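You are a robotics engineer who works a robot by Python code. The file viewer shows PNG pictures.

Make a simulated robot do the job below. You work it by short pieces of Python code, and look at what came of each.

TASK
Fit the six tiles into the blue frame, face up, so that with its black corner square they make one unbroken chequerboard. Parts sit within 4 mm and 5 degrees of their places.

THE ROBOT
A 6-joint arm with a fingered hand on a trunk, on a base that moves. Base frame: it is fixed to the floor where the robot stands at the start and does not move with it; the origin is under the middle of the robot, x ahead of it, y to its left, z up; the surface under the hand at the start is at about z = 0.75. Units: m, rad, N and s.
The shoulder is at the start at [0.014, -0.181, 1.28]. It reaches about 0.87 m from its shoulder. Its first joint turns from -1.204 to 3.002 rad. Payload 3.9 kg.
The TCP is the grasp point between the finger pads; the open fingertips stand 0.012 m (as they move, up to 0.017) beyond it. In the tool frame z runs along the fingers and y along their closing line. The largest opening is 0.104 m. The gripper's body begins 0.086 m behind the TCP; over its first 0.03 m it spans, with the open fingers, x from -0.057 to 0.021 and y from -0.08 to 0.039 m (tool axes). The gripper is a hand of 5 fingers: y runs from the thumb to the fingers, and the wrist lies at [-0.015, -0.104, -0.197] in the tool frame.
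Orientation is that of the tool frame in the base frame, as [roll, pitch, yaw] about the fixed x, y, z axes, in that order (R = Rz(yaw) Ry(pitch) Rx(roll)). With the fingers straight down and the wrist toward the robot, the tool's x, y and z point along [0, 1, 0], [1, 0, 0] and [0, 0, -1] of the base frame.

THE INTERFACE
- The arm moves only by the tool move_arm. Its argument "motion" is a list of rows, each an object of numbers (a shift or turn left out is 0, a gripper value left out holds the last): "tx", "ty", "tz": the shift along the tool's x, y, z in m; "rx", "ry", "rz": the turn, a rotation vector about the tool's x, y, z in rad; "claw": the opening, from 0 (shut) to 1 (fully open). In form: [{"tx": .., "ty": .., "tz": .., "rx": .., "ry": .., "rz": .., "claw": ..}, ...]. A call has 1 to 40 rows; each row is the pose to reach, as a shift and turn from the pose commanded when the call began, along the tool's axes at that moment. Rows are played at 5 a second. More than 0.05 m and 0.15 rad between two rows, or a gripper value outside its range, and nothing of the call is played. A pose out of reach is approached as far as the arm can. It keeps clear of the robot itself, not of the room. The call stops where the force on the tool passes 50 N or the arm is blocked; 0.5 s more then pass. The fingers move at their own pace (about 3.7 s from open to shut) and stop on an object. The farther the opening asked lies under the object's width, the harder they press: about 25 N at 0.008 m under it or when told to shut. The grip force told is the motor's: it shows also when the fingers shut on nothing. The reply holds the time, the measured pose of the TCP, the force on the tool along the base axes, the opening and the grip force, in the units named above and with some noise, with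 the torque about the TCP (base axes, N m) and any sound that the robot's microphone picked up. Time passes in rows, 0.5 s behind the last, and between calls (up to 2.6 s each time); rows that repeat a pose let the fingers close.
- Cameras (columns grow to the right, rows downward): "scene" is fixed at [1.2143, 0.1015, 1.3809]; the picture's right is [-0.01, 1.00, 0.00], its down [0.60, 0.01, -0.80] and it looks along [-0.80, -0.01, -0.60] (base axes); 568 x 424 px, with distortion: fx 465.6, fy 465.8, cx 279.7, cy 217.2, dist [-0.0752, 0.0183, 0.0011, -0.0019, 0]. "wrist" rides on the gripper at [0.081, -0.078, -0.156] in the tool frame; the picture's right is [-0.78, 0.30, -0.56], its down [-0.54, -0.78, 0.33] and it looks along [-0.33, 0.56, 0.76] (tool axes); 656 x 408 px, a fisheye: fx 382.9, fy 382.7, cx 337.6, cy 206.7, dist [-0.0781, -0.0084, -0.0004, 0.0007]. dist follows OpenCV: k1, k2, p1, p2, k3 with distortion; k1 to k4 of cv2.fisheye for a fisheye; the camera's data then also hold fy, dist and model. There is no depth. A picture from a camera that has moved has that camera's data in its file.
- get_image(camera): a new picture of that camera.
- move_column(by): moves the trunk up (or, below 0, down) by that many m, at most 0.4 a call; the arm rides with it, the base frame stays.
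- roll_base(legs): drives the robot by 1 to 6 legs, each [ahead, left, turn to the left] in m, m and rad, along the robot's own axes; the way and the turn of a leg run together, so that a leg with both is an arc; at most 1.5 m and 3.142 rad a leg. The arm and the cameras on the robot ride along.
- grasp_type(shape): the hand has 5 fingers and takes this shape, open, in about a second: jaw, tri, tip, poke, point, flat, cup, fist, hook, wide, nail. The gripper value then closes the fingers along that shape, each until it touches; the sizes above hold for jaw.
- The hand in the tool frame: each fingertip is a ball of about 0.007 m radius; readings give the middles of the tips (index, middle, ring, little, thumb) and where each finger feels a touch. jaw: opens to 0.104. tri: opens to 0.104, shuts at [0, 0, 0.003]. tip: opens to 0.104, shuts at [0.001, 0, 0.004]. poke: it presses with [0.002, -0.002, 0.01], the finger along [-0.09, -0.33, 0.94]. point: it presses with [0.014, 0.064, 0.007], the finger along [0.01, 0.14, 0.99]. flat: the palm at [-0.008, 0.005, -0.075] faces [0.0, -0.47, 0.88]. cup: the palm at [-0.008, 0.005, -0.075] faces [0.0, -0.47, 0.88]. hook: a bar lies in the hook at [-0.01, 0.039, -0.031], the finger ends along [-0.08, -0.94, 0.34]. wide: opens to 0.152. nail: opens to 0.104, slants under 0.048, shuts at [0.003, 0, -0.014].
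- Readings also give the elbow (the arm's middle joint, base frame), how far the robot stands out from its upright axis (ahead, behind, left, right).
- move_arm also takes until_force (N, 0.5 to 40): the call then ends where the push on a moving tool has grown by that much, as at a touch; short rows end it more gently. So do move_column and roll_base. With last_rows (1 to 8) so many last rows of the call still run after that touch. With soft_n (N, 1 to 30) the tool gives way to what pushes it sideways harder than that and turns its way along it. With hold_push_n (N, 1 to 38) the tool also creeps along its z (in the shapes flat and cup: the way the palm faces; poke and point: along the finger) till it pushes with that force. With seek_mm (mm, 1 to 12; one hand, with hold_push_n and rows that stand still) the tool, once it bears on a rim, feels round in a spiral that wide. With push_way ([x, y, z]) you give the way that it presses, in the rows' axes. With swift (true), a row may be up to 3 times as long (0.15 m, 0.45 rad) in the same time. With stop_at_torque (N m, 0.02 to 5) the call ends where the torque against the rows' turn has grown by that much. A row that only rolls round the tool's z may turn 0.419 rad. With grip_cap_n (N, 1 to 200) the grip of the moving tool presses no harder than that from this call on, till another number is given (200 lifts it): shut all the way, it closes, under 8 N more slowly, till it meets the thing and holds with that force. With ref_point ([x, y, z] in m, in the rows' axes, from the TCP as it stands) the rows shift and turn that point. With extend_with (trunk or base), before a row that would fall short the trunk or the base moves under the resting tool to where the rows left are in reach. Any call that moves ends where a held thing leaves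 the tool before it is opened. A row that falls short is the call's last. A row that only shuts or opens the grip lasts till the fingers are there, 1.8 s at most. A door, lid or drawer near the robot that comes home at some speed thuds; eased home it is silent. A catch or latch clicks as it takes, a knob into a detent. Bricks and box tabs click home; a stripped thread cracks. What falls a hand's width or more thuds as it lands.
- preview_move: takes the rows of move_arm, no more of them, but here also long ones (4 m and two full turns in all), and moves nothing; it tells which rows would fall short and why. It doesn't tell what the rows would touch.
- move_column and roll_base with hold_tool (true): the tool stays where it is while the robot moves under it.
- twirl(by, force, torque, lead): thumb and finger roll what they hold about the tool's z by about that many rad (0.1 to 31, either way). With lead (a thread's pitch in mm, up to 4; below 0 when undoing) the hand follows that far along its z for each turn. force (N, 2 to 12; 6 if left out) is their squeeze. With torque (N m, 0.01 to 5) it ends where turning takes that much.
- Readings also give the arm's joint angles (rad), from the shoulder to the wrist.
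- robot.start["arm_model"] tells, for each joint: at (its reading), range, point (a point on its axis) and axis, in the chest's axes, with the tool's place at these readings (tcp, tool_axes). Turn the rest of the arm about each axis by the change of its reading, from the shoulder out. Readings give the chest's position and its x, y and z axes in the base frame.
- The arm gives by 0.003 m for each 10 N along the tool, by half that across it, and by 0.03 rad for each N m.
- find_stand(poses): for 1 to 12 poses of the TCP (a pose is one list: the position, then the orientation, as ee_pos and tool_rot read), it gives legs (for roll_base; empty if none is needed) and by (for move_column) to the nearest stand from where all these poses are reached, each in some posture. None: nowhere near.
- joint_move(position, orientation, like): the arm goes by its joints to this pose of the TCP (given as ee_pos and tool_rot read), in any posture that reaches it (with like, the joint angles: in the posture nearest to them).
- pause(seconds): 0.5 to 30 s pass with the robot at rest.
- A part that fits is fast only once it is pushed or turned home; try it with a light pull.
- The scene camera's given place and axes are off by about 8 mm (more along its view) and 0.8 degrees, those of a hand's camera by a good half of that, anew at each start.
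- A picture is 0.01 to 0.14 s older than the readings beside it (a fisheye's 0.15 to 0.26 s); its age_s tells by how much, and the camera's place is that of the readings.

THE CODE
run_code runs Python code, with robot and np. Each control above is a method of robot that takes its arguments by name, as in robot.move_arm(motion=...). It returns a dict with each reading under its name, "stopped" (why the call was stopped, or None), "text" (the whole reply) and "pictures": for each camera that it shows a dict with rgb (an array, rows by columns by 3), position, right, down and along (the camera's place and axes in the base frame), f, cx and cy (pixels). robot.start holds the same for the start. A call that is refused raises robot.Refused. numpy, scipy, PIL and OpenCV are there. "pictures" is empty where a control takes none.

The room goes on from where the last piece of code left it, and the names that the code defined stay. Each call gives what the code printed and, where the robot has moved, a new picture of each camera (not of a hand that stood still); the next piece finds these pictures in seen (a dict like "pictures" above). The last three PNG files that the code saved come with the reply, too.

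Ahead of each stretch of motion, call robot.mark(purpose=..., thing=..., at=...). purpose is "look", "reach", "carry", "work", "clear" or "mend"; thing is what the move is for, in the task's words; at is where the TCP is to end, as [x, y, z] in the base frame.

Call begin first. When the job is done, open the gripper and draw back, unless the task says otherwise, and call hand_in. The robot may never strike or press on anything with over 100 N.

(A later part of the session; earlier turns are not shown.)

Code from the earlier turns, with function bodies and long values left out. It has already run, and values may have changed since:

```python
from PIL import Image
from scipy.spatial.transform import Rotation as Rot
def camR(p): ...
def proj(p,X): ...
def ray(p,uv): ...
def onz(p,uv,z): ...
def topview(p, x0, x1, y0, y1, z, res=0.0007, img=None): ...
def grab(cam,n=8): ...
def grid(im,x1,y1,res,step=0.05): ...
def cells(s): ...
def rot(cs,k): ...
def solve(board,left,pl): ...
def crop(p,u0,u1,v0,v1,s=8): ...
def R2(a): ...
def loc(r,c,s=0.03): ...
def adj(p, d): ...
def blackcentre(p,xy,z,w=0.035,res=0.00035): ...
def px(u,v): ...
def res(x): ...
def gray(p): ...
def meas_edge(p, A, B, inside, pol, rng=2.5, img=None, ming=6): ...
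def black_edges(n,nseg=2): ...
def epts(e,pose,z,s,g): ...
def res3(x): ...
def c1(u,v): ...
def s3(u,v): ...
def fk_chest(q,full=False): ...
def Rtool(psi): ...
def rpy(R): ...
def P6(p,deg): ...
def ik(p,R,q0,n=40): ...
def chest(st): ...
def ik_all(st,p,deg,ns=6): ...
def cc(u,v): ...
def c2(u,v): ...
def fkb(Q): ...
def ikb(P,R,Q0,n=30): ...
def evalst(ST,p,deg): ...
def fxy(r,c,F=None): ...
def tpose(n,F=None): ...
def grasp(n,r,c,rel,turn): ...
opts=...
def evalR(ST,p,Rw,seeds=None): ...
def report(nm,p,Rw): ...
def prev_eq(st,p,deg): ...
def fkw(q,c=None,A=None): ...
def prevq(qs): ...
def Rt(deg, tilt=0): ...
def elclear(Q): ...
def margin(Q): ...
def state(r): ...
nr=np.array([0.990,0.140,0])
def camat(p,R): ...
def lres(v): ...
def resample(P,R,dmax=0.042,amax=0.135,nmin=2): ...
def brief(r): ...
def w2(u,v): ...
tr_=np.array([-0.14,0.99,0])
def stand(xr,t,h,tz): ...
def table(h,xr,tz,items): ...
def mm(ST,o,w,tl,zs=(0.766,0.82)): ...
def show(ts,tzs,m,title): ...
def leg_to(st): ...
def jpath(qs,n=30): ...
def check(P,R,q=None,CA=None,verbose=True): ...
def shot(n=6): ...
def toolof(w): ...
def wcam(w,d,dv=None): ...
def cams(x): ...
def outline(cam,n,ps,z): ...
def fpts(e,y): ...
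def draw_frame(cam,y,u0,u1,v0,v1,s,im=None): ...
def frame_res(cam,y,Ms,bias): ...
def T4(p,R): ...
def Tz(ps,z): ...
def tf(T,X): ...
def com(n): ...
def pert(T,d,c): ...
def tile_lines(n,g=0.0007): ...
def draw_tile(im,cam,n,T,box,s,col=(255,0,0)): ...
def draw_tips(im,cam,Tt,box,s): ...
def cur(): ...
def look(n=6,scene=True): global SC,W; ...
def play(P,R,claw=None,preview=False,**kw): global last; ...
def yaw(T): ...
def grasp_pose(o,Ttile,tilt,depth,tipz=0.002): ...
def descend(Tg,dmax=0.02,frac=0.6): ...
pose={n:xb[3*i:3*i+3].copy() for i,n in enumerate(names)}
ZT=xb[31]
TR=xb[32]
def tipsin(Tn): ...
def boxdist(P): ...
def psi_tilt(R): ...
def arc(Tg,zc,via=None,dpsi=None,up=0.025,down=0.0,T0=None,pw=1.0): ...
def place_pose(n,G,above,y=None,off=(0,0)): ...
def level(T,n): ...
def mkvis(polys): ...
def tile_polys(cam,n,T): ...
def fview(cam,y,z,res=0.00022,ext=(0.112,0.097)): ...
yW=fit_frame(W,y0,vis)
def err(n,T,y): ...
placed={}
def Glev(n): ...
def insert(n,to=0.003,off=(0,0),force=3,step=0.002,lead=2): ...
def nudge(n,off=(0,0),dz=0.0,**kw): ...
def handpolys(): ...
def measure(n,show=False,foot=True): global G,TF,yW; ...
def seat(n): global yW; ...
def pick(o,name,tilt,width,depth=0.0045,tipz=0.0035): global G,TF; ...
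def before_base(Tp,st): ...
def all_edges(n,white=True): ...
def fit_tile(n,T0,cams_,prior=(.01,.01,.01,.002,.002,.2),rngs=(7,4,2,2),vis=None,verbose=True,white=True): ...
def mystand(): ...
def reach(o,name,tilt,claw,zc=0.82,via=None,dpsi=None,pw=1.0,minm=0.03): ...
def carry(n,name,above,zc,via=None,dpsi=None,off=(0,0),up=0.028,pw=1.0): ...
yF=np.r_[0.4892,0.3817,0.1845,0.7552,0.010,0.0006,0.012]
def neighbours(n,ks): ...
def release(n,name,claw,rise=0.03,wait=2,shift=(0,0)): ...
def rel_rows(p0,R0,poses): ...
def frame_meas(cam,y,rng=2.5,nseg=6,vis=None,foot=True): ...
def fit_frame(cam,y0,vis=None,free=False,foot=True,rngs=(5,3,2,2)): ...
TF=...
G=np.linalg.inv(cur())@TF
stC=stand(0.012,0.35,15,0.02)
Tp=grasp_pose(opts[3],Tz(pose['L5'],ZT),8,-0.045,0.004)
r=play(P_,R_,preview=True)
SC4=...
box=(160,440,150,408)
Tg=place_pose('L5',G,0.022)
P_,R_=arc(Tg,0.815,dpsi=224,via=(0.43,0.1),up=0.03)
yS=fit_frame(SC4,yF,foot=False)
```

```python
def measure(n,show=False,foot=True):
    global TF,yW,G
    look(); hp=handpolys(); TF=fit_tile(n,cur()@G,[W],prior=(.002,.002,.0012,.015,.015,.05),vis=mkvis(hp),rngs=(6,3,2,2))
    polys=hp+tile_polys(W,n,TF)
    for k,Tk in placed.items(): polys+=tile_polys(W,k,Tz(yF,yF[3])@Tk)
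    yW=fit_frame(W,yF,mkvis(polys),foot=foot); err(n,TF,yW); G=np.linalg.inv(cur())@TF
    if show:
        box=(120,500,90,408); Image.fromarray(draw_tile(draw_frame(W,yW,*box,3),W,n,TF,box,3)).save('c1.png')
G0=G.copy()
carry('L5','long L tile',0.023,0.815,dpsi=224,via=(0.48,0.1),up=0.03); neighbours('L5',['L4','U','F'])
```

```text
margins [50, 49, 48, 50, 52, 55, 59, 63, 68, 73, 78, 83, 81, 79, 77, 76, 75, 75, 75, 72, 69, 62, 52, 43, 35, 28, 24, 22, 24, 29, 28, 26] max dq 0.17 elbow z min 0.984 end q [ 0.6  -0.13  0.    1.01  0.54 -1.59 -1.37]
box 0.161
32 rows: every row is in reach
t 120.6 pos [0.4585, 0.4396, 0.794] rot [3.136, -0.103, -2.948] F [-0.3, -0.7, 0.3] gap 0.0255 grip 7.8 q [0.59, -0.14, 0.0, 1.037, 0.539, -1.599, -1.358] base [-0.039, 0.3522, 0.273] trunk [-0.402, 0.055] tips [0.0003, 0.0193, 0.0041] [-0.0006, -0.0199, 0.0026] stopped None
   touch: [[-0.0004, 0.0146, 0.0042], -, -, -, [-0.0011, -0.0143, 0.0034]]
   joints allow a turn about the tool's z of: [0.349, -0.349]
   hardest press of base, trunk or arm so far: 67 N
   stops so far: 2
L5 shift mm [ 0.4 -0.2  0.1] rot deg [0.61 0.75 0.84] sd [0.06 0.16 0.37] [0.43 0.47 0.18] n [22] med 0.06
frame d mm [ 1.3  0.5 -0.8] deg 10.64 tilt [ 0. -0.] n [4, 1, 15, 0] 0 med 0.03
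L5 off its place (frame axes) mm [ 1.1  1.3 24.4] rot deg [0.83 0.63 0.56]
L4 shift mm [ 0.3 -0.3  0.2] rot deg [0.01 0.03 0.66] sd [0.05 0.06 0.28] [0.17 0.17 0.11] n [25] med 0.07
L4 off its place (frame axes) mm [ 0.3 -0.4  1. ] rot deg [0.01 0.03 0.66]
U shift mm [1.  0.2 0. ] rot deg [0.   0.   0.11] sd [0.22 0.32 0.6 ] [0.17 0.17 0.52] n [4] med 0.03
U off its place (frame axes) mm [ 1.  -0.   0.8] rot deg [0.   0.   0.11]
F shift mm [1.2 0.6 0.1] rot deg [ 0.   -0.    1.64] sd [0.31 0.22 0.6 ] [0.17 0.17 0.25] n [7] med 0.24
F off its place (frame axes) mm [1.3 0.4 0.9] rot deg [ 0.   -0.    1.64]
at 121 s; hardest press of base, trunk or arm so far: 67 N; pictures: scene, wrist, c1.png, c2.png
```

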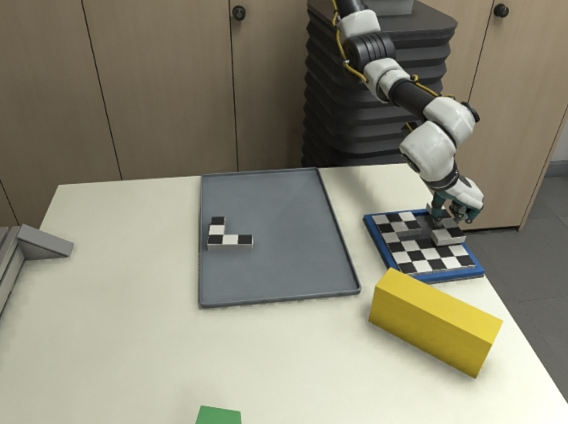

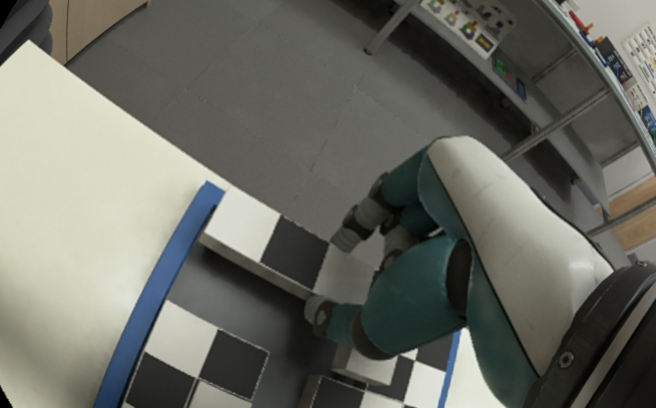

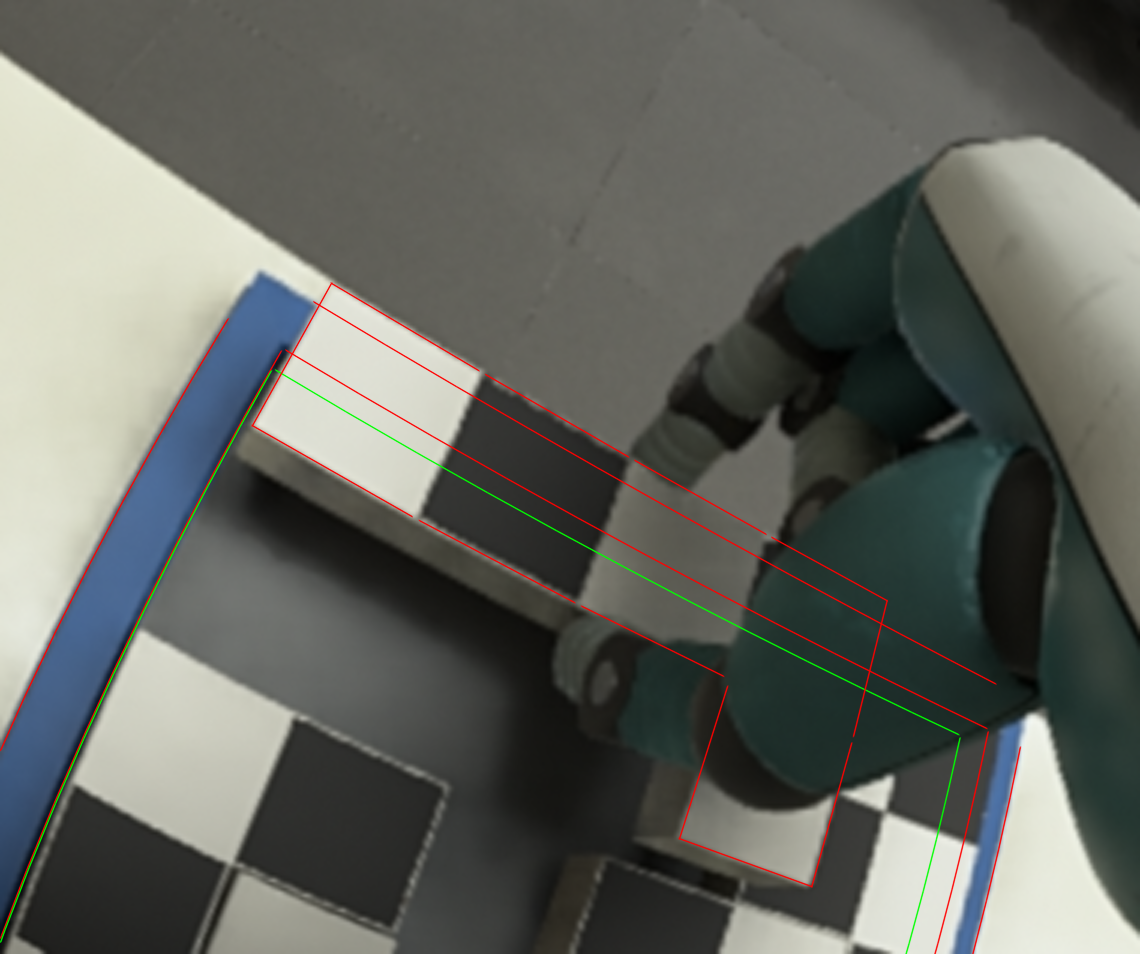

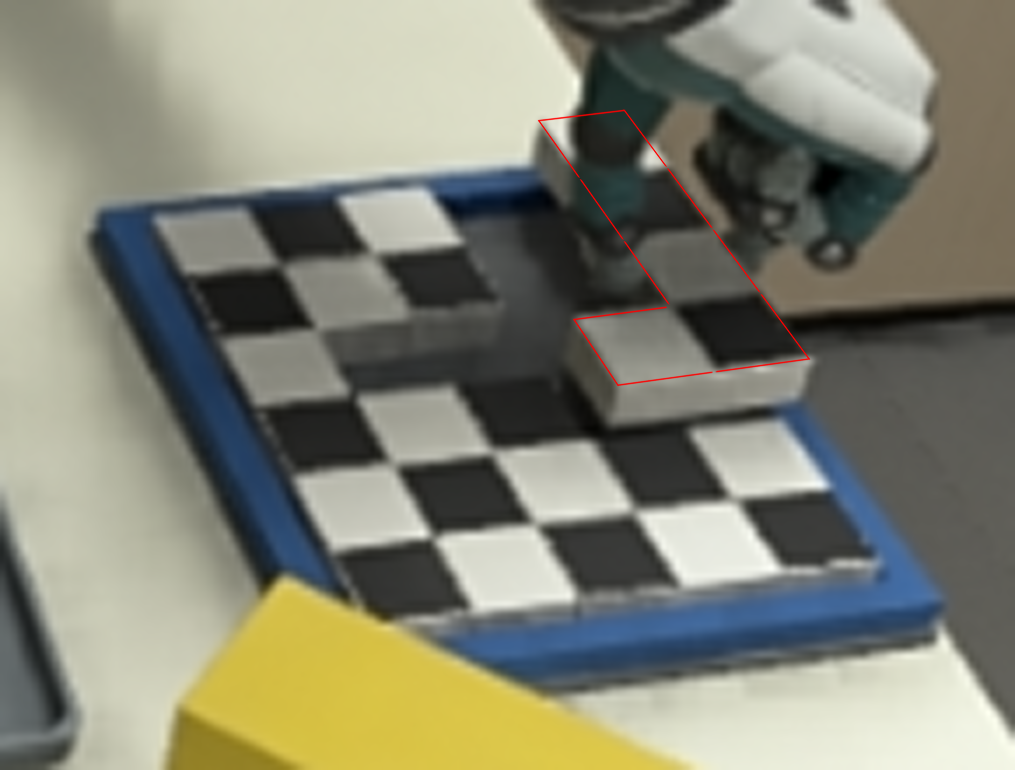

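```python
Tg=place_pose('L5',G,0.0195,yW,off=(0.0001,0.0001))
play(*descend(Tg,dmax=0.003)); measure('L5',foot=False); neighbours('L5',['L4'])
```

```text
t 121.5 pos [0.4572, 0.4367, 0.7891] rot [-3.129, -0.091, -2.959] F [-0.6, -0.2, -0.7] gap 0.0255 grip 8.0 q [0.572, -0.145, 0.0, 1.052, 0.515, -1.585, -1.358] base [-0.039, 0.3522, 0.273] trunk [-0.402, 0.055] tips [0.0003, 0.0193, 0.0041] [-0.0006, -0.0199, 0.0026] stopped None
   touch: [[-0.0003, 0.0154, 0.0045], -, -, -, [-0.0012, -0.0142, 0.0037]]
   joints allow a turn about the tool's z of: [0.349, -0.349]
   hardest press of base, trunk or arm so far: 67 N
   stops so far: 2
L5 shift mm [-0.1 -0.   0.1] rot deg [0.62 0.42 0.11] sd [0.05 0.14 0.35] [0.41 0.62 0.19] n [19] med 0.06
frame d mm [ 0.8 -0.7 -0.8] deg 10.55 tilt [ 0.0003 -0.    ] n [3, 1, 15, 0] 0 med 0.05
L5 off its place (frame axes) mm [-0.5 -0.4 19.4] rot deg [0.52 0.25 0.25]
L4 shift mm [ 0.4 -0.4  0.2] rot deg [-0.    0.04  0.63] sd [0.06 0.05 0.27] [0.17 0.17 0.1 ] n [25] med 0.06
L4 off its place (frame axes) mm [ 0.3 -0.4  1. ] rot deg [0.01 0.04 0.63]
at 121 s; hardest press of base, trunk or arm so far: 67 N; pictures: scene, wrist
```

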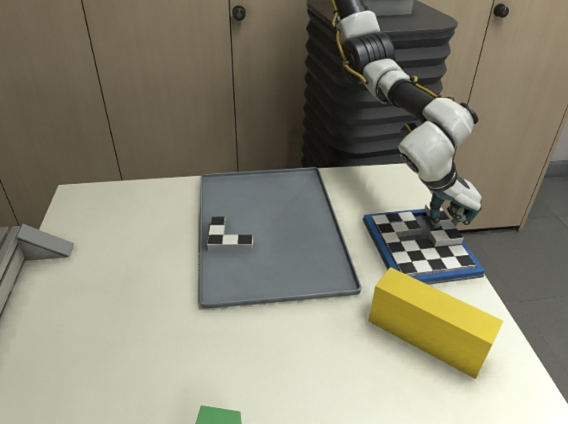

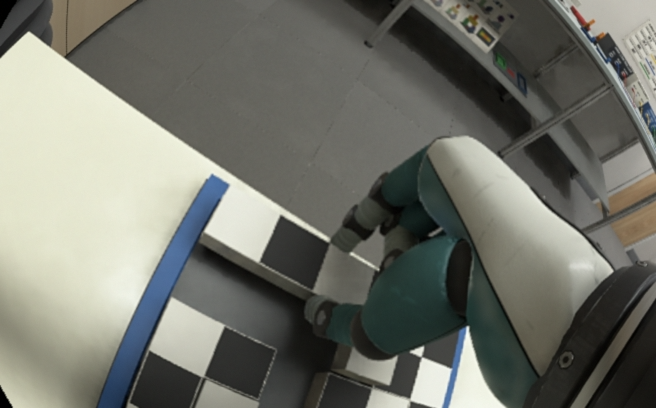

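```python
insert('L5',to=0.006,off=(-0.0003,-0.0003),step=0.002,lead=1); measure('L5',True,foot=False); neighbours('L5',['L4'])
box=(395,495,195,275); Image.fromarray(crop(SC,*box,10)).save('c2.png')
```

```text
t 123.7 pos [0.4571, 0.4372, 0.7789] rot [-3.129, -0.091, -2.959] F [0.6, 0.1, -0.9] gap 0.0254 grip 7.9 q [0.583, -0.141, 0.0, 1.0, 0.518, -1.548, -1.379] base [-0.039, 0.3522, 0.273] trunk [-0.402, 0.055] tips [0.0002, 0.0189, 0.0045] [-0.0006, -0.0199, 0.0026] stopped stopped in row 8: the force on the tool changed by as much as was asked; the commanded pose now lies on the row's line, as far along as the tool got
   touch: [[-0.0007, 0.0153, 0.004], -, -, -, [-0.0012, -0.0135, 0.0029]]
   joints allow a turn about the tool's z of: [0.349, -0.349]
   hardest press of base, trunk or arm so far: 67 N
   stops so far: 2
torque [0.03, 0.01, 0.0]
L5 shift mm [ 0.1 -0.4 -0.1] rot deg [-0.77  0.26  0.31] sd [0.05 0.12 0.3 ] [0.4  0.44 0.16] n [23] med 0.07
frame d mm [0.9 0.1 0.2] deg 10.51 tilt [-0.      0.0001] n [1, 7, 15, 0] 0 med 0.04
L5 off its place (frame axes) mm [-0.6 -0.8  7.5] rot deg [-0.22  0.69  0.58]
L4 shift mm [ 0.4 -0.3  0.3] rot deg [-0.01  0.02  0.65] sd [0.05 0.05 0.24] [0.17 0.16 0.1 ] n [25] med 0.08
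L4 off its place (frame axes) mm [ 0.3 -0.4  1.1] rot deg [-0.01  0.02  0.65]
at 124 s; hardest press of base, trunk or arm so far: 67 N; pictures: scene, wrist, c1.png, c2.png
```

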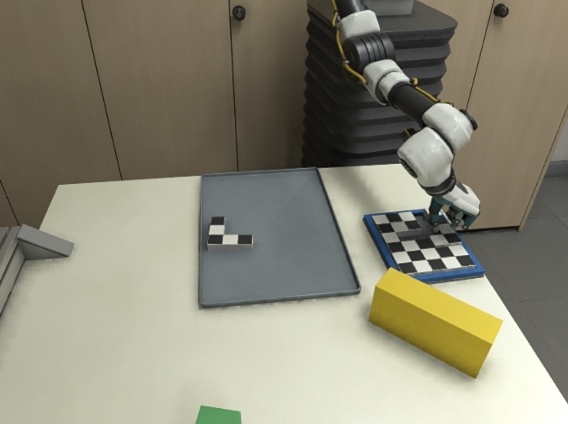

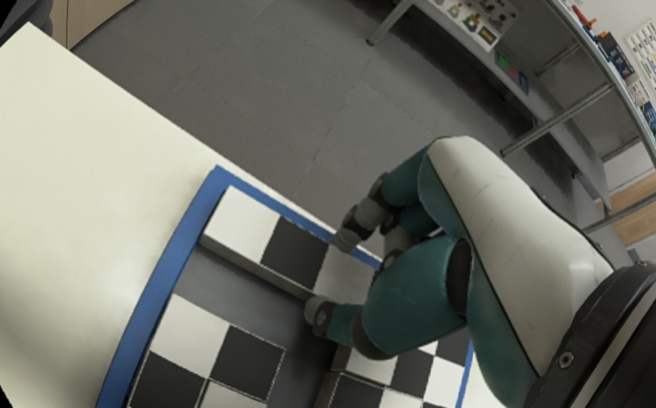

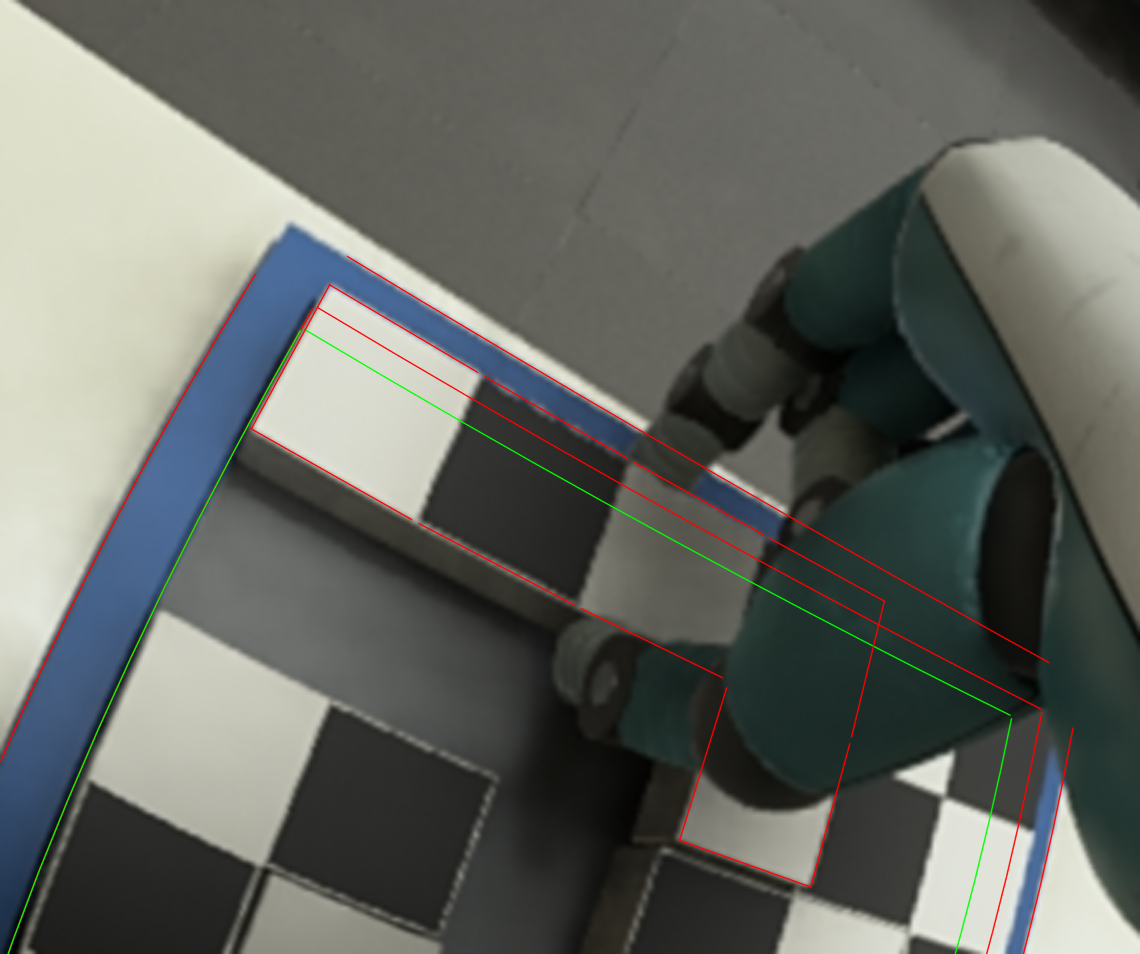

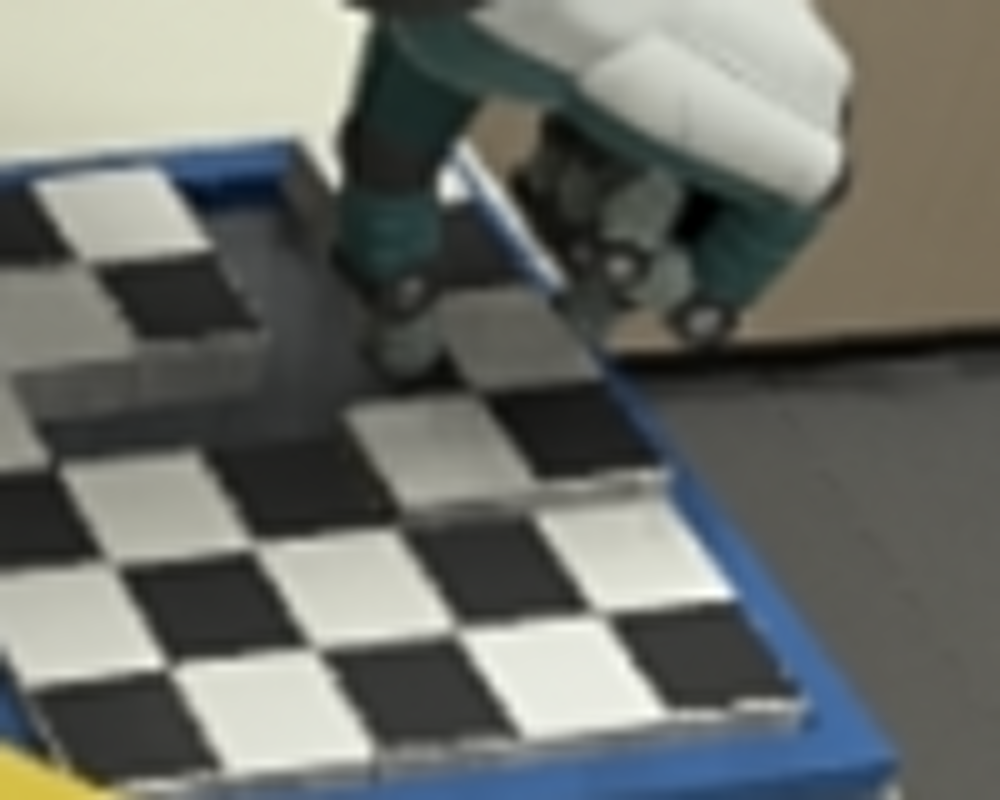

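```python
nudge('L5',off=(0.0005,0.0006)); measure('L5',foot=False)
```

```text
t 124.3 pos [0.4578, 0.4385, 0.7792] rot [-3.129, -0.083, -2.969] F [0.6, -0.6, 0.0] gap 0.0254 grip 8.6 q [0.578, -0.143, 0.0, 1.009, 0.513, -1.539, -1.368] base [-0.039, 0.3522, 0.273] trunk [-0.402, 0.055] tips [0.0002, 0.0189, 0.0045] [-0.0006, -0.0199, 0.0026] stopped None
   touch: [[-0.0005, 0.0152, 0.0037], -, -, -, [-0.0013, -0.0152, 0.0031]]
   joints allow a turn about the tool's z of: [0.349, -0.349]
   hardest press of base, trunk or arm so far: 67 N
   stops so far: 2
L5 shift mm [ 0.1 -0.  -0. ] rot deg [-0.    0.14  0.21] sd [0.04 0.12 0.32] [0.4  0.42 0.16] n [23] med 0.05
frame d mm [1.1 0.  0.8] deg 10.52 tilt [-0.0001  0.0004] n [1, 7, 15, 0] 0 med 0.04
L5 off its place (frame axes) mm [0.6 0.4 7.7] rot deg [-0.22  0.39  0.11]
at 124 s; hardest press of base, trunk or arm so far: 67 N; pictures: scene, wrist
```

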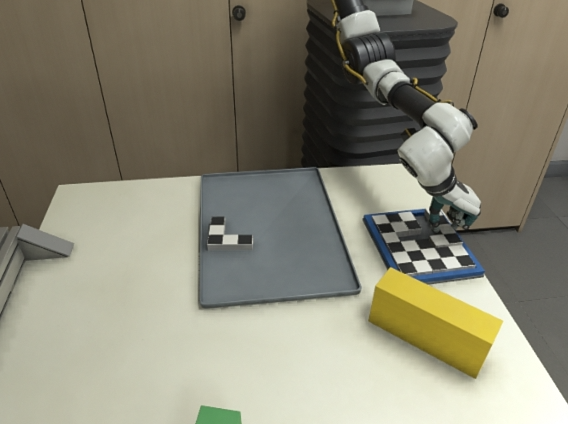

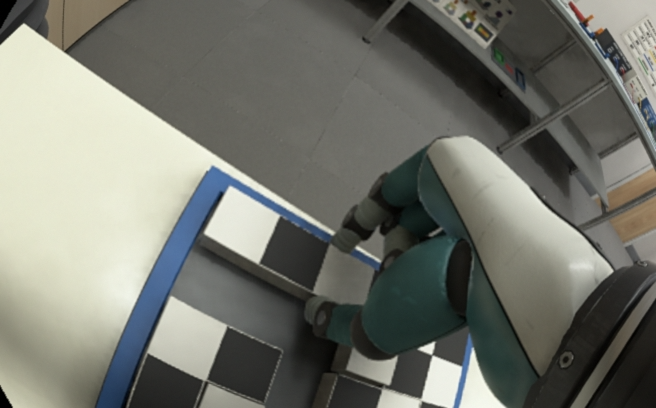

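```python
release('L5','long L tile',0.38)
```

```text
t 126.5 pos [0.4594, 0.439, 0.8064] rot [-3.129, -0.084, -2.972] F [-0.1, 0.3, -0.7] gap 0.0392 grip 0.1 q [0.564, -0.154, 0.0, 1.124, 0.506, -1.625, -1.318] base [-0.0391, 0.3522, 0.273] trunk [-0.402, 0.055] tips [-0.0003, 0.0263, 0.0038] [0.0003, -0.0275, 0.0023] stopped None
   joints allow a turn about the tool's z of: [0.349, -0.524]
   hardest press of base, trunk or arm so far: 67 N
   stops so far: 2
frame d mm [ 0.8  0.2 -0.6] deg 10.53 tilt [ 0.0001 -0.0003] n [3, 11, 15, 0] 0 med 0.06
L5 shift mm [ 0.2 -0.2  1.3] rot deg [0.25 0.73 0.4 ] sd [0.06 0.12 0.33] [0.4  0.36 0.13] n [31] med 0.08
L5 off its place (frame axes) mm [ 0.1 -0.2  1.3] rot deg [0.38 0.67 0.4 ]
F shift mm [-0.1  0.9  0. ] rot deg [-0.08  0.05 -1.88] sd [0.82 0.4  1.48] [0.56 0.56 0.27] n [9] med 0.18
F off its place (frame axes) mm [0.1 0.9 0. ] rot deg [-0.07  0.06 -1.88]
L4 shift mm [ 0.4 -0.4  1.5] rot deg [-0.12  0.23  0.71] sd [0.06 0.06 0.48] [0.55 0.46 0.12] n [25] med 0.07
L4 off its place (frame axes) mm [ 0.4 -0.5  1.5] rot deg [-0.08  0.25  0.71]
U not seen
U off its place (frame axes) mm [0. 0. 0.] rot deg [0. 0. 0.]
P shift mm [ 0.9 -1.   0. ] rot deg [0.23 0.19 0.35] sd [0.93 0.45 1.28] [0.54 0.48 0.29] n [9] med 0.03
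P off its place (frame axes) mm [ 0.7 -1.1  0. ] rot deg [0.26 0.14 0.35]
at 126 s; hardest press of base, trunk or arm so far: 67 N; pictures: scene, wrist, c2.png
```

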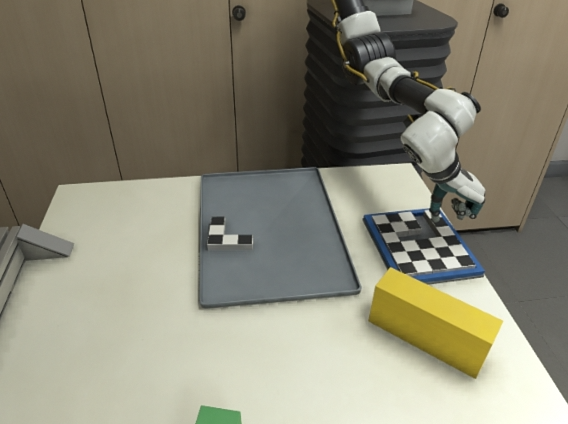

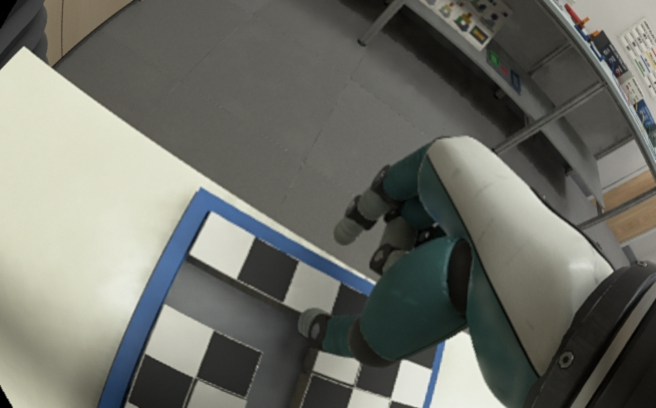

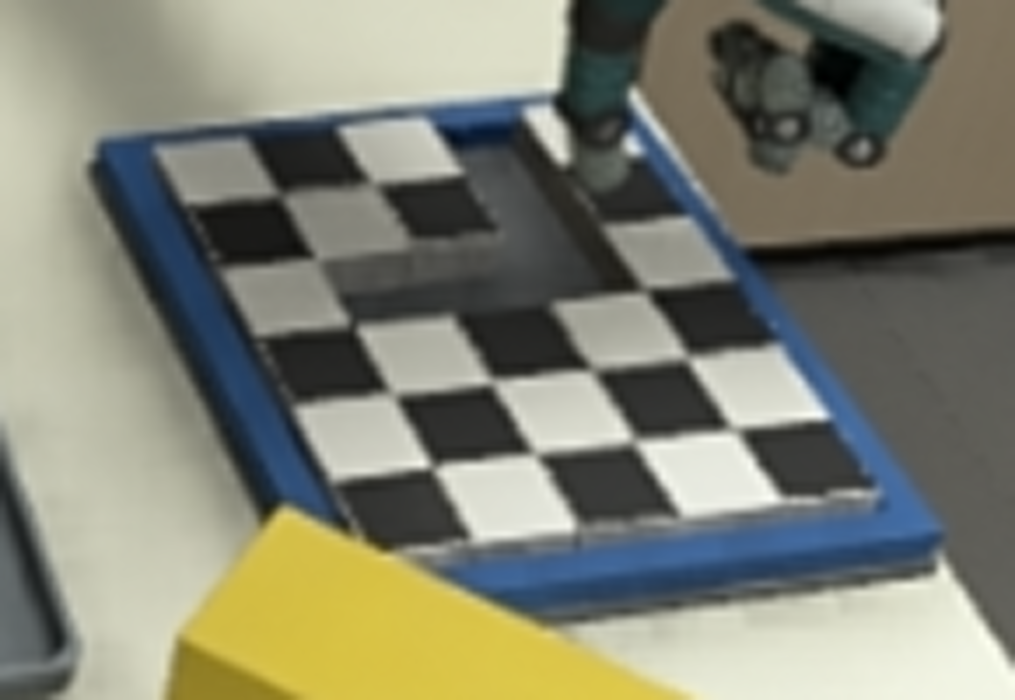

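```python
W5=W; yW5=yW.copy(); hp5=handpolys()
oV=('V',3.83,1,90,99)
reach(oV,'V-shaped tile',6,0.42,zc=0.815,via=(0.485,0.22))
```

```text
[ 0.49637324 -0.00742847  0.80379553] (np.float64(1.8764927388221795), np.float64(6.000000000000002))
margins [27, 24, 24, 31, 44, 59, 67, 75, 84, 85, 86, 88, 91, 94, 97] max dq 0.14 elbow z min 0.995 end q [-0.13  0.78  0.    1.54  0.71 -0.76  0.29]
box 0.162
15 rows: every row is in reach
t 130.6 pos [0.4939, -0.0061, 0.8046] rot [-3.141, -0.102, 1.608] F [0.3, -0.1, 0.1] gap 0.0423 grip 0.1 q [-0.143, 0.782, 0.0, 1.571, 0.688, -0.77, 0.318] base [-0.039, 0.3522, 0.273] trunk [-0.402, 0.055] tips [-0.0005, 0.0289, 0.004] [-0.0002, -0.0289, 0.0021] stopped None
   joints allow a turn about the tool's z of: [2.618, -1.396]
   hardest press of base, trunk or arm so far: 67 N
   stops so far: 2
at 131 s; hardest press of base, trunk or arm so far: 67 N; pictures: scene, wrist, c1.png
```

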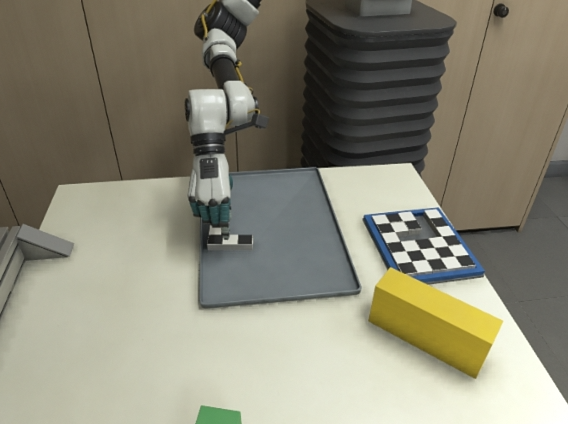

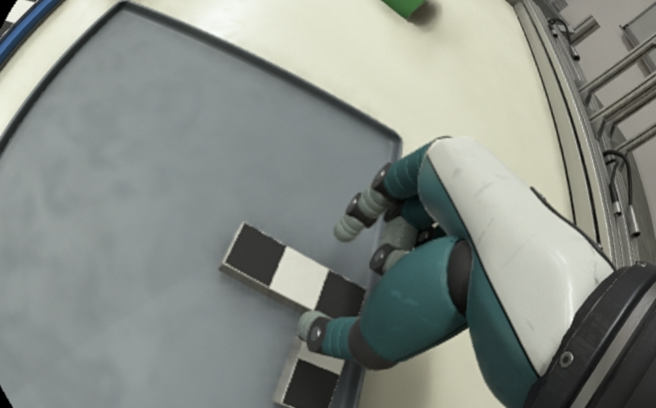

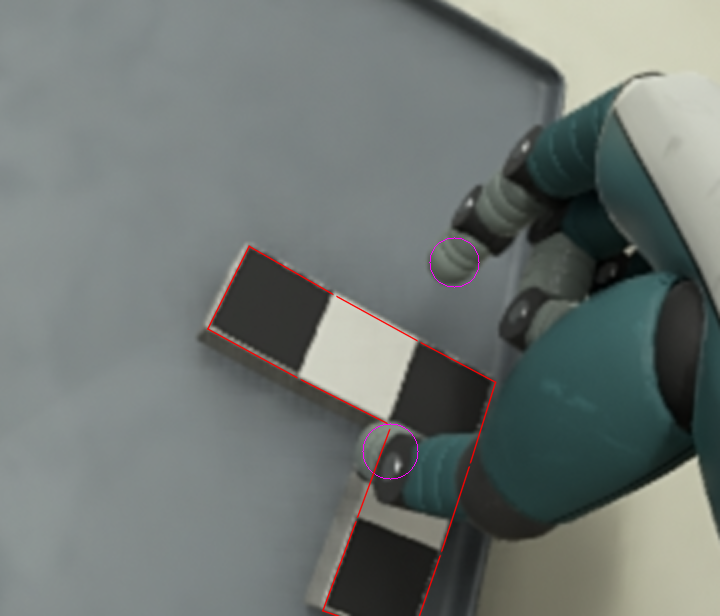

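```python
SC5=SC; oV=('V',3.86,1,90,99)
TF=fit_tile('V',Tz(pose['V'],ZT+TR),[W],vis=mkvis(handpolys()))
Tg=grasp_pose(oV,TF,6,0.0028,0.0034); Tg[:3,:3]=Tg[:3,:3]@Rot.from_euler('x',-1.5,degrees=True).as_matrix()
P_,R_=descend(Tg,dmax=0.012); c=0.021/0.104
robot.mark(purpose='reach',thing='V-shaped tile',at=Tg[:3,3].tolist())
play(list(P_)+[P_[-1]]*3,list(R_)+[R_[-1]]*3,claw=[None]*(len(P_)+1)+[c,c],grip_cap_n=9)
look(); TF=fit_tile('V',TF,[W],prior=(.01,.01,.01,.01,.01,.2),vis=mkvis(handpolys())); tipsin(TF); G=Glev('V')
box=(160,440,150,408); Image.fromarray(draw_tile(draw_tips(crop(W,*box,3),W,cur(),box,3),W,'V',TF,box,3)).save('c1.png')
```

```text
V shift mm [ 1.   0.5 -0.5] rot deg [-0.   -0.02  0.09] sd [0.12 0.07 0.26] [0.11 0.11 0.08] n [31] med 0.08
t 133.5 pos [0.4983, -0.0053, 0.7694] rot [3.124, -0.105, 1.599] F [-0.1, -0.5, -0.7] gap 0.0227 grip 8.1 q [-0.086, 0.689, 0.0, 1.447, 0.667, -0.709, 0.22] base [-0.039, 0.3522, 0.273] trunk [-0.402, 0.055] tips [0.0001, 0.018, 0.0044] [0.0001, -0.0207, 0.0034] stopped None
   mean force: [0.16, -0.03, -0.16]
   touch: [[0.0002, 0.0135, 0.0046], -, -, -, [-0.0002, -0.0167, 0.0036]]
   joints allow a turn about the tool's z of: [2.269, -1.222]
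   hardest press of base, trunk or arm so far: 67 N
   stops so far: 2
V shift mm [ 0.3 -0.6  0.9] rot deg [ 0.71 -0.61  0.78] sd [0.09 0.08 0.21] [0.34 0.28 0.15] n [20] med 0.07
tips in tile frame [array([ 0.0188, -0.0339, -0.0044]), array([-0.0199, -0.0332, -0.0037])] tcp [ 0.0007 -0.034  -0.0002]
at 133 s; hardest press of base, trunk or arm so far: 67 N; pictures: scene, wrist, c1.png
```

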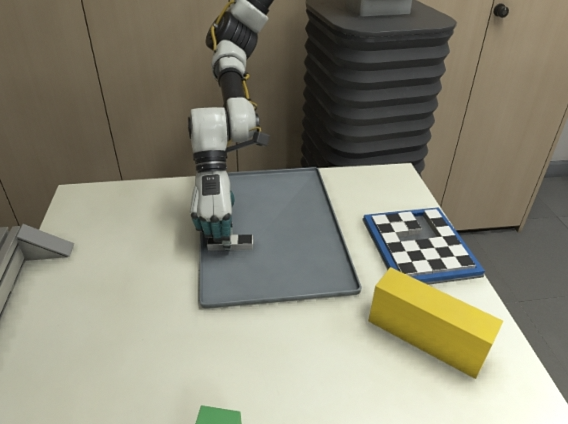

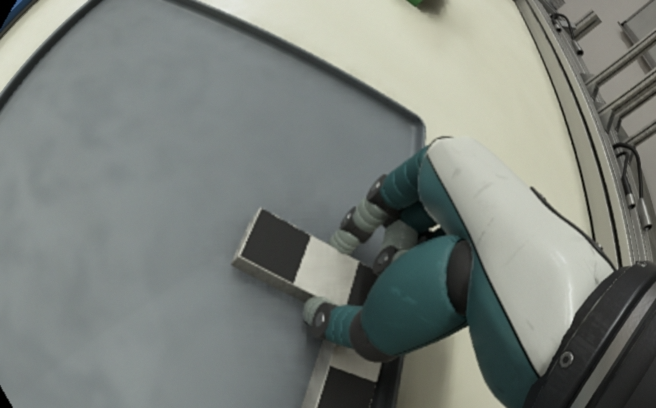

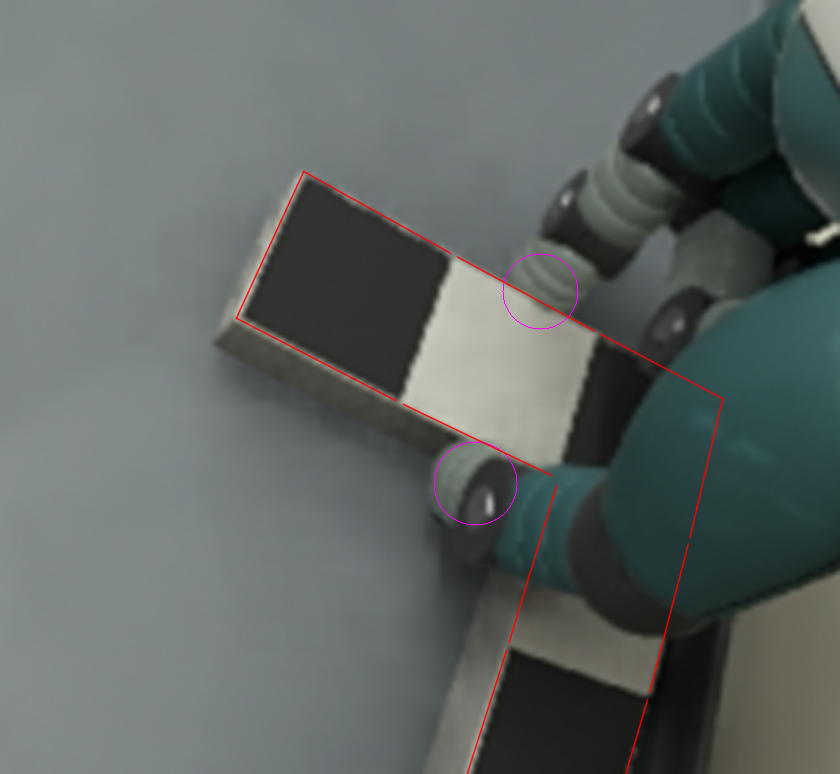

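```python
G0=G.copy()
carry('V','V-shaped tile',0.03,0.818,dpsi=99,via=(0.485,0.22),up=0.032)
TF=fit_tile('V',cur()@G0,[W],prior=(.004,.004,.004,.08,.08,.08),vis=mkvis(handpolys()),rngs=(10,6,3,2,2)); err('V',TF,yW); tipsin(TF); G=np.linalg.inv(cur())@TF
box=(120,500,90,408); Image.fromarray(draw_tile(draw_frame(W,yW,*box,3),W,'V',TF,box,3)).save('c1.png')
box=(350,495,185,295); Image.fromarray(draw_tile(crop(SC,*box,7),SC,'V',TF,box,7)).save('c2.png')
```

```text
margins [103, 95, 90, 87, 85, 85, 84, 76, 67, 59, 50, 38, 30, 25, 24, 24] max dq 0.14 elbow z min 0.995 end q [ 0.49 -0.08  0.    1.22  0.6  -1.68 -1.31]
box 0.165
16 rows: every row is in reach
t 137.8 pos [0.4449, 0.4036, 0.8046] rot [3.12, -0.103, -2.981] F [-0.1, 0.3, -0.6] gap 0.0228 grip 5.4 q [0.483, -0.08, 0.0, 1.246, 0.607, -1.682, -1.304] base [-0.039, 0.3522, 0.273] trunk [-0.402, 0.055] tips [0.001, 0.0175, 0.0035] [0.0014, -0.0201, 0.0027] stopped None
   touch: [[0.0014, 0.0143, 0.0039], -, -, -, [0.0003, -0.0159, 0.0024]]
   joints allow a turn about the tool's z of: [0.524, -0.698]
   hardest press of base, trunk or arm so far: 67 N
   stops so far: 2
V shift mm [-0.9 -0.4 -0.7] rot deg [ 0.39  3.42 -1.19] sd [0.07 0.1  0.23] [0.33 0.5  0.21] n [21] med 0.09
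frame d mm [ 1.  -1.2 -0.3] deg 10.58 tilt [0.0003 0.0001] n [3, 7, 17, 0] 0 med 0.06
V off its place (frame axes) mm [ 0.4 -0.6 32.2] rot deg [ 1.2   3.13 -1.43]
V shift mm [-0.9 -0.4 -0.7] rot deg [ 0.49  3.74 -1.06] sd [0.06 0.09 0.21] [0.29 0.38 0.17] n [21] med 0.05
V off its place (frame axes) mm [ 0.4 -0.6 32.2] rot deg [ 1.36  3.43 -1.3 ]
tips in tile frame [array([ 0.0183, -0.0334, -0.0035]), array([-0.0193, -0.033 , -0.0026])] tcp [ 0.0008 -0.0346  0.    ]
at 138 s; hardest press of base, trunk or arm so far: 67 N; pictures: scene, wrist, c1.png, c2.png
```

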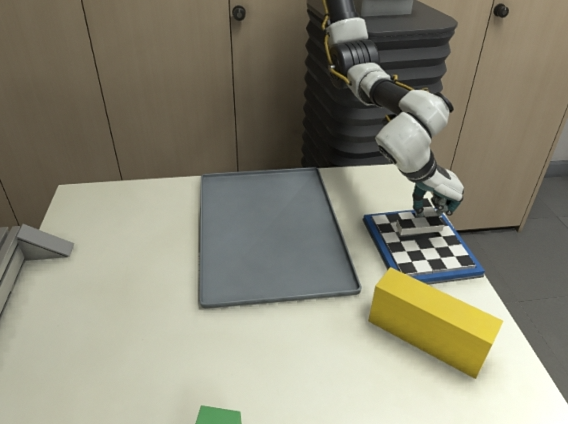

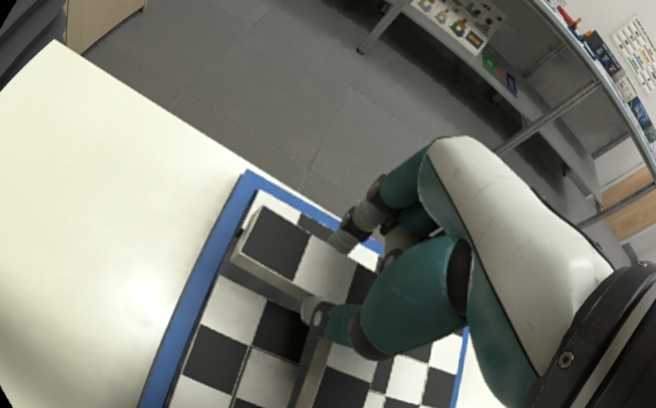

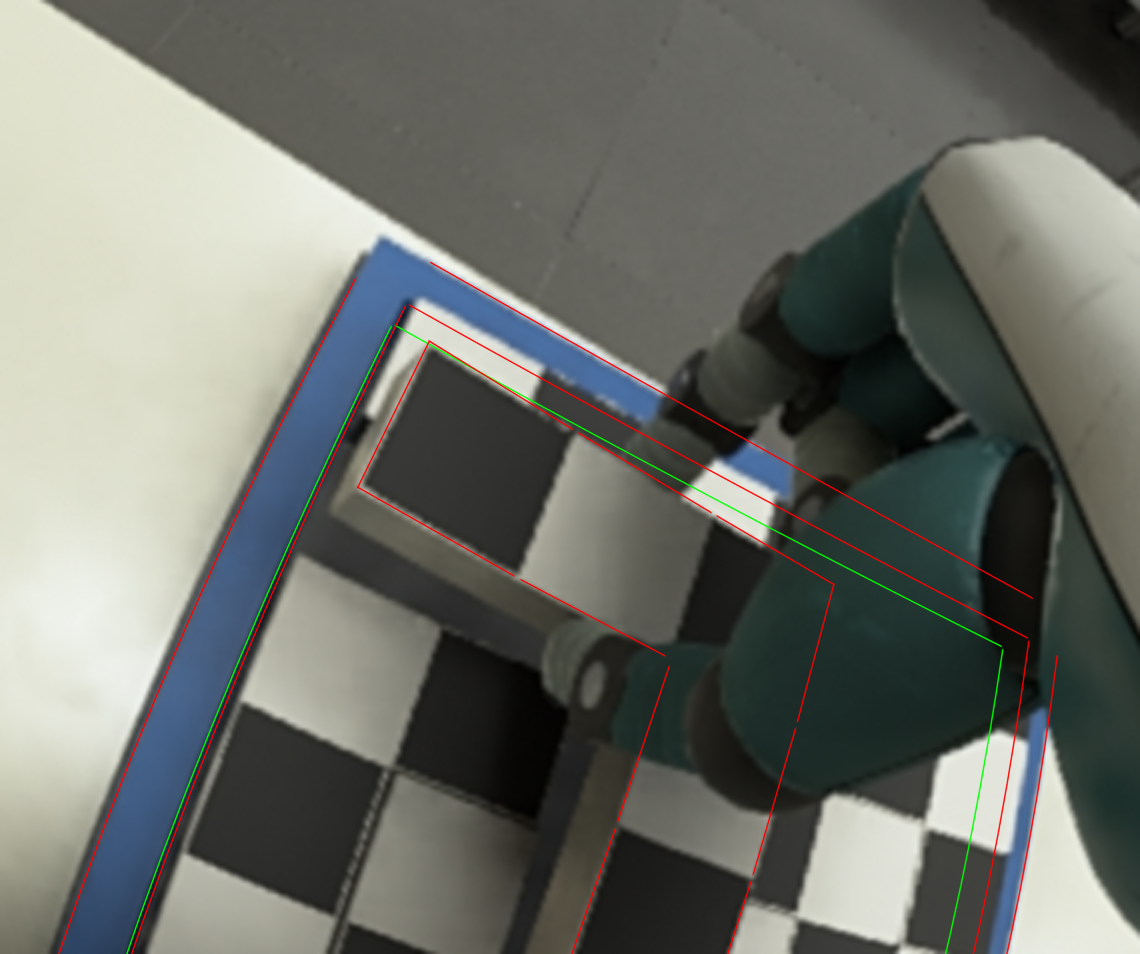

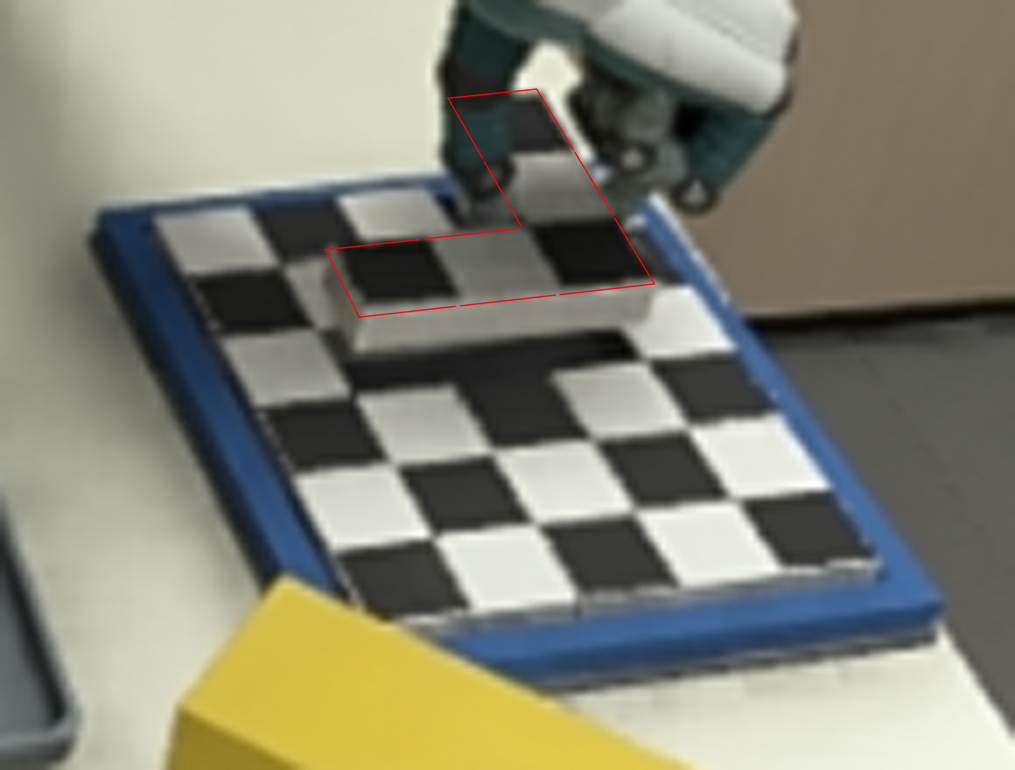

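```python
def vpose(G,above,off=(0.0004,-0.00025),dyaw=0.45):
    Tn=pert(Tz(tpose('V',yW),yW[3]+0.016+above),np.r_[R2(yW[2])@off,0,0,0,np.radians(dyaw)],com('V')); return Tn@np.linalg.inv(G)
Tg=vpose(G,0.0205)
play(*descend(Tg,dmax=0.005),claw=0.13); measure('V',foot=False); neighbours('V',['L4','L5'])
```

```text
t 139.2 pos [0.4466, 0.4057, 0.7888] rot [3.141, -0.046, -2.95] F [0.6, 0.0, -0.8] gap 0.0241 grip 8.7 q [0.463, -0.096, 0.0, 1.239, 0.559, -1.635, -1.379] base [-0.039, 0.3522, 0.273] trunk [-0.402, 0.055] tips [0.0003, 0.0182, 0.0038] [0.0014, -0.0201, 0.0027] stopped None
   touch: [[0.0004, 0.0142, 0.004], -, -, -, [0.0012, -0.0161, 0.0033]]
   joints allow a turn about the tool's z of: [0.524, -0.873]
   hardest press of base, trunk or arm so far: 67 N
   stops so far: 2
V shift mm [-0.  -0.2  0.5] rot deg [-0.42 -0.25 -1.44] sd [0.07 0.09 0.2 ] [0.26 0.3  0.14] n [20] med 0.05
frame d mm [ 1.8  1.3 -0.4] deg 10.58 tilt [-0.0001 -0.0002] n [2, 6, 18, 0] 0 med 0.05
V off its place (frame axes) mm [ 0.9 -1.5 19.7] rot deg [-0.42  0.   -0.95]
L4 shift mm [ 0.3 -0.6  0.6] rot deg [ 0.   -0.    0.65] sd [0.06 0.06 0.25] [0.17 0.17 0.1 ] n [23] med 0.05
L4 off its place (frame axes) mm [ 0.1 -0.7  1.4] rot deg [ 0.   -0.    0.65]
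L5 shift mm [ 0.1 -0.4  0.2] rot deg [-0.    0.01 -0.02] sd [0.1  0.52 0.6 ] [0.17 0.17 0.36] n [8] med 0.07
L5 off its place (frame axes) mm [ 0.  -0.5  1. ] rot deg [ 0.    0.01 -0.02]
at 139 s; hardest press of base, trunk or arm so far: 67 N; pictures: scene, wrist
```

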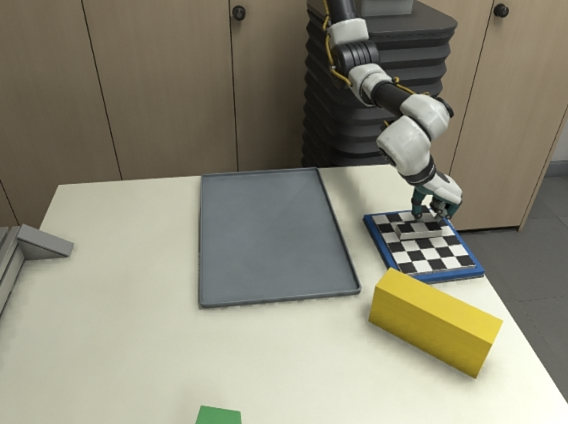

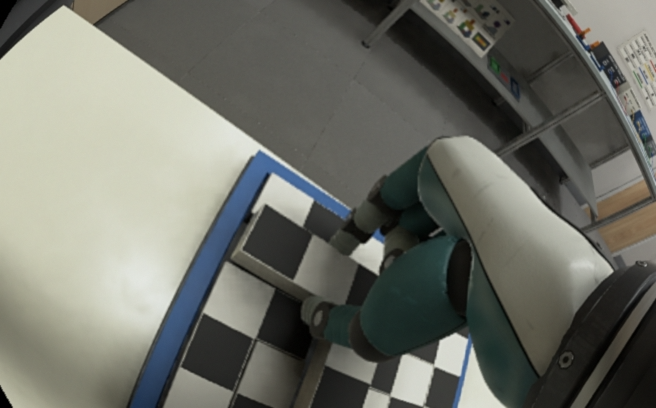

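```python
Tg=vpose(Glev('V'),0.0188,off=(0.0003,-0.00045))
T=cur(); play([(T[:3,3]+Tg[:3,3])/2,Tg[:3,3],Tg[:3,3]],[Tg[:3,:3]]*3); measure('V',foot=False); neighbours('V',['L4'])
```

```text
t 140.1 pos [0.4434, 0.4059, 0.7881] rot [-3.14, -0.038, -2.923] F [-0.3, 0.0, -0.1] gap 0.0222 grip 8.8 q [0.461, -0.099, 0.0, 1.237, 0.555, -1.642, -1.405] base [-0.039, 0.3522, 0.273] trunk [-0.402, 0.055] tips [0.0003, 0.0182, 0.0038] [-0.0007, -0.0209, 0.003] stopped None
   touch: [[0.0002, 0.0143, 0.0042], -, -, -, [-0.0003, -0.0164, 0.0024]]
   joints allow a turn about the tool's z of: [0.524, -0.873]
   hardest press of base, trunk or arm so far: 67 N
   stops so far: 2
V shift mm [ 1.5  0.6 -0.2] rot deg [0.28 0.31 2.82] sd [0.1  0.11 0.23] [0.25 0.32 0.15] n [21] med 0.06
frame d mm [ 1.   0.6 -0.6] deg 10.55 tilt [ 0.     -0.0003] n [1, 6, 18, 0] 0 med 0.05
V off its place (frame axes) mm [ 1.4 -0.3 18. ] rot deg [-0.13 -0.18  3.38]
L4 shift mm [ 0.2 -0.5  0.6] rot deg [-0.01 -0.01  0.67] sd [0.11 0.07 0.4 ] [0.17 0.17 0.12] n [21] med 0.09
L4 off its place (frame axes) mm [ 0.1 -0.5  1.4] rot deg [-0.01 -0.    0.67]
at 140 s; hardest press of base, trunk or arm so far: 67 N; pictures: scene, wrist
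```

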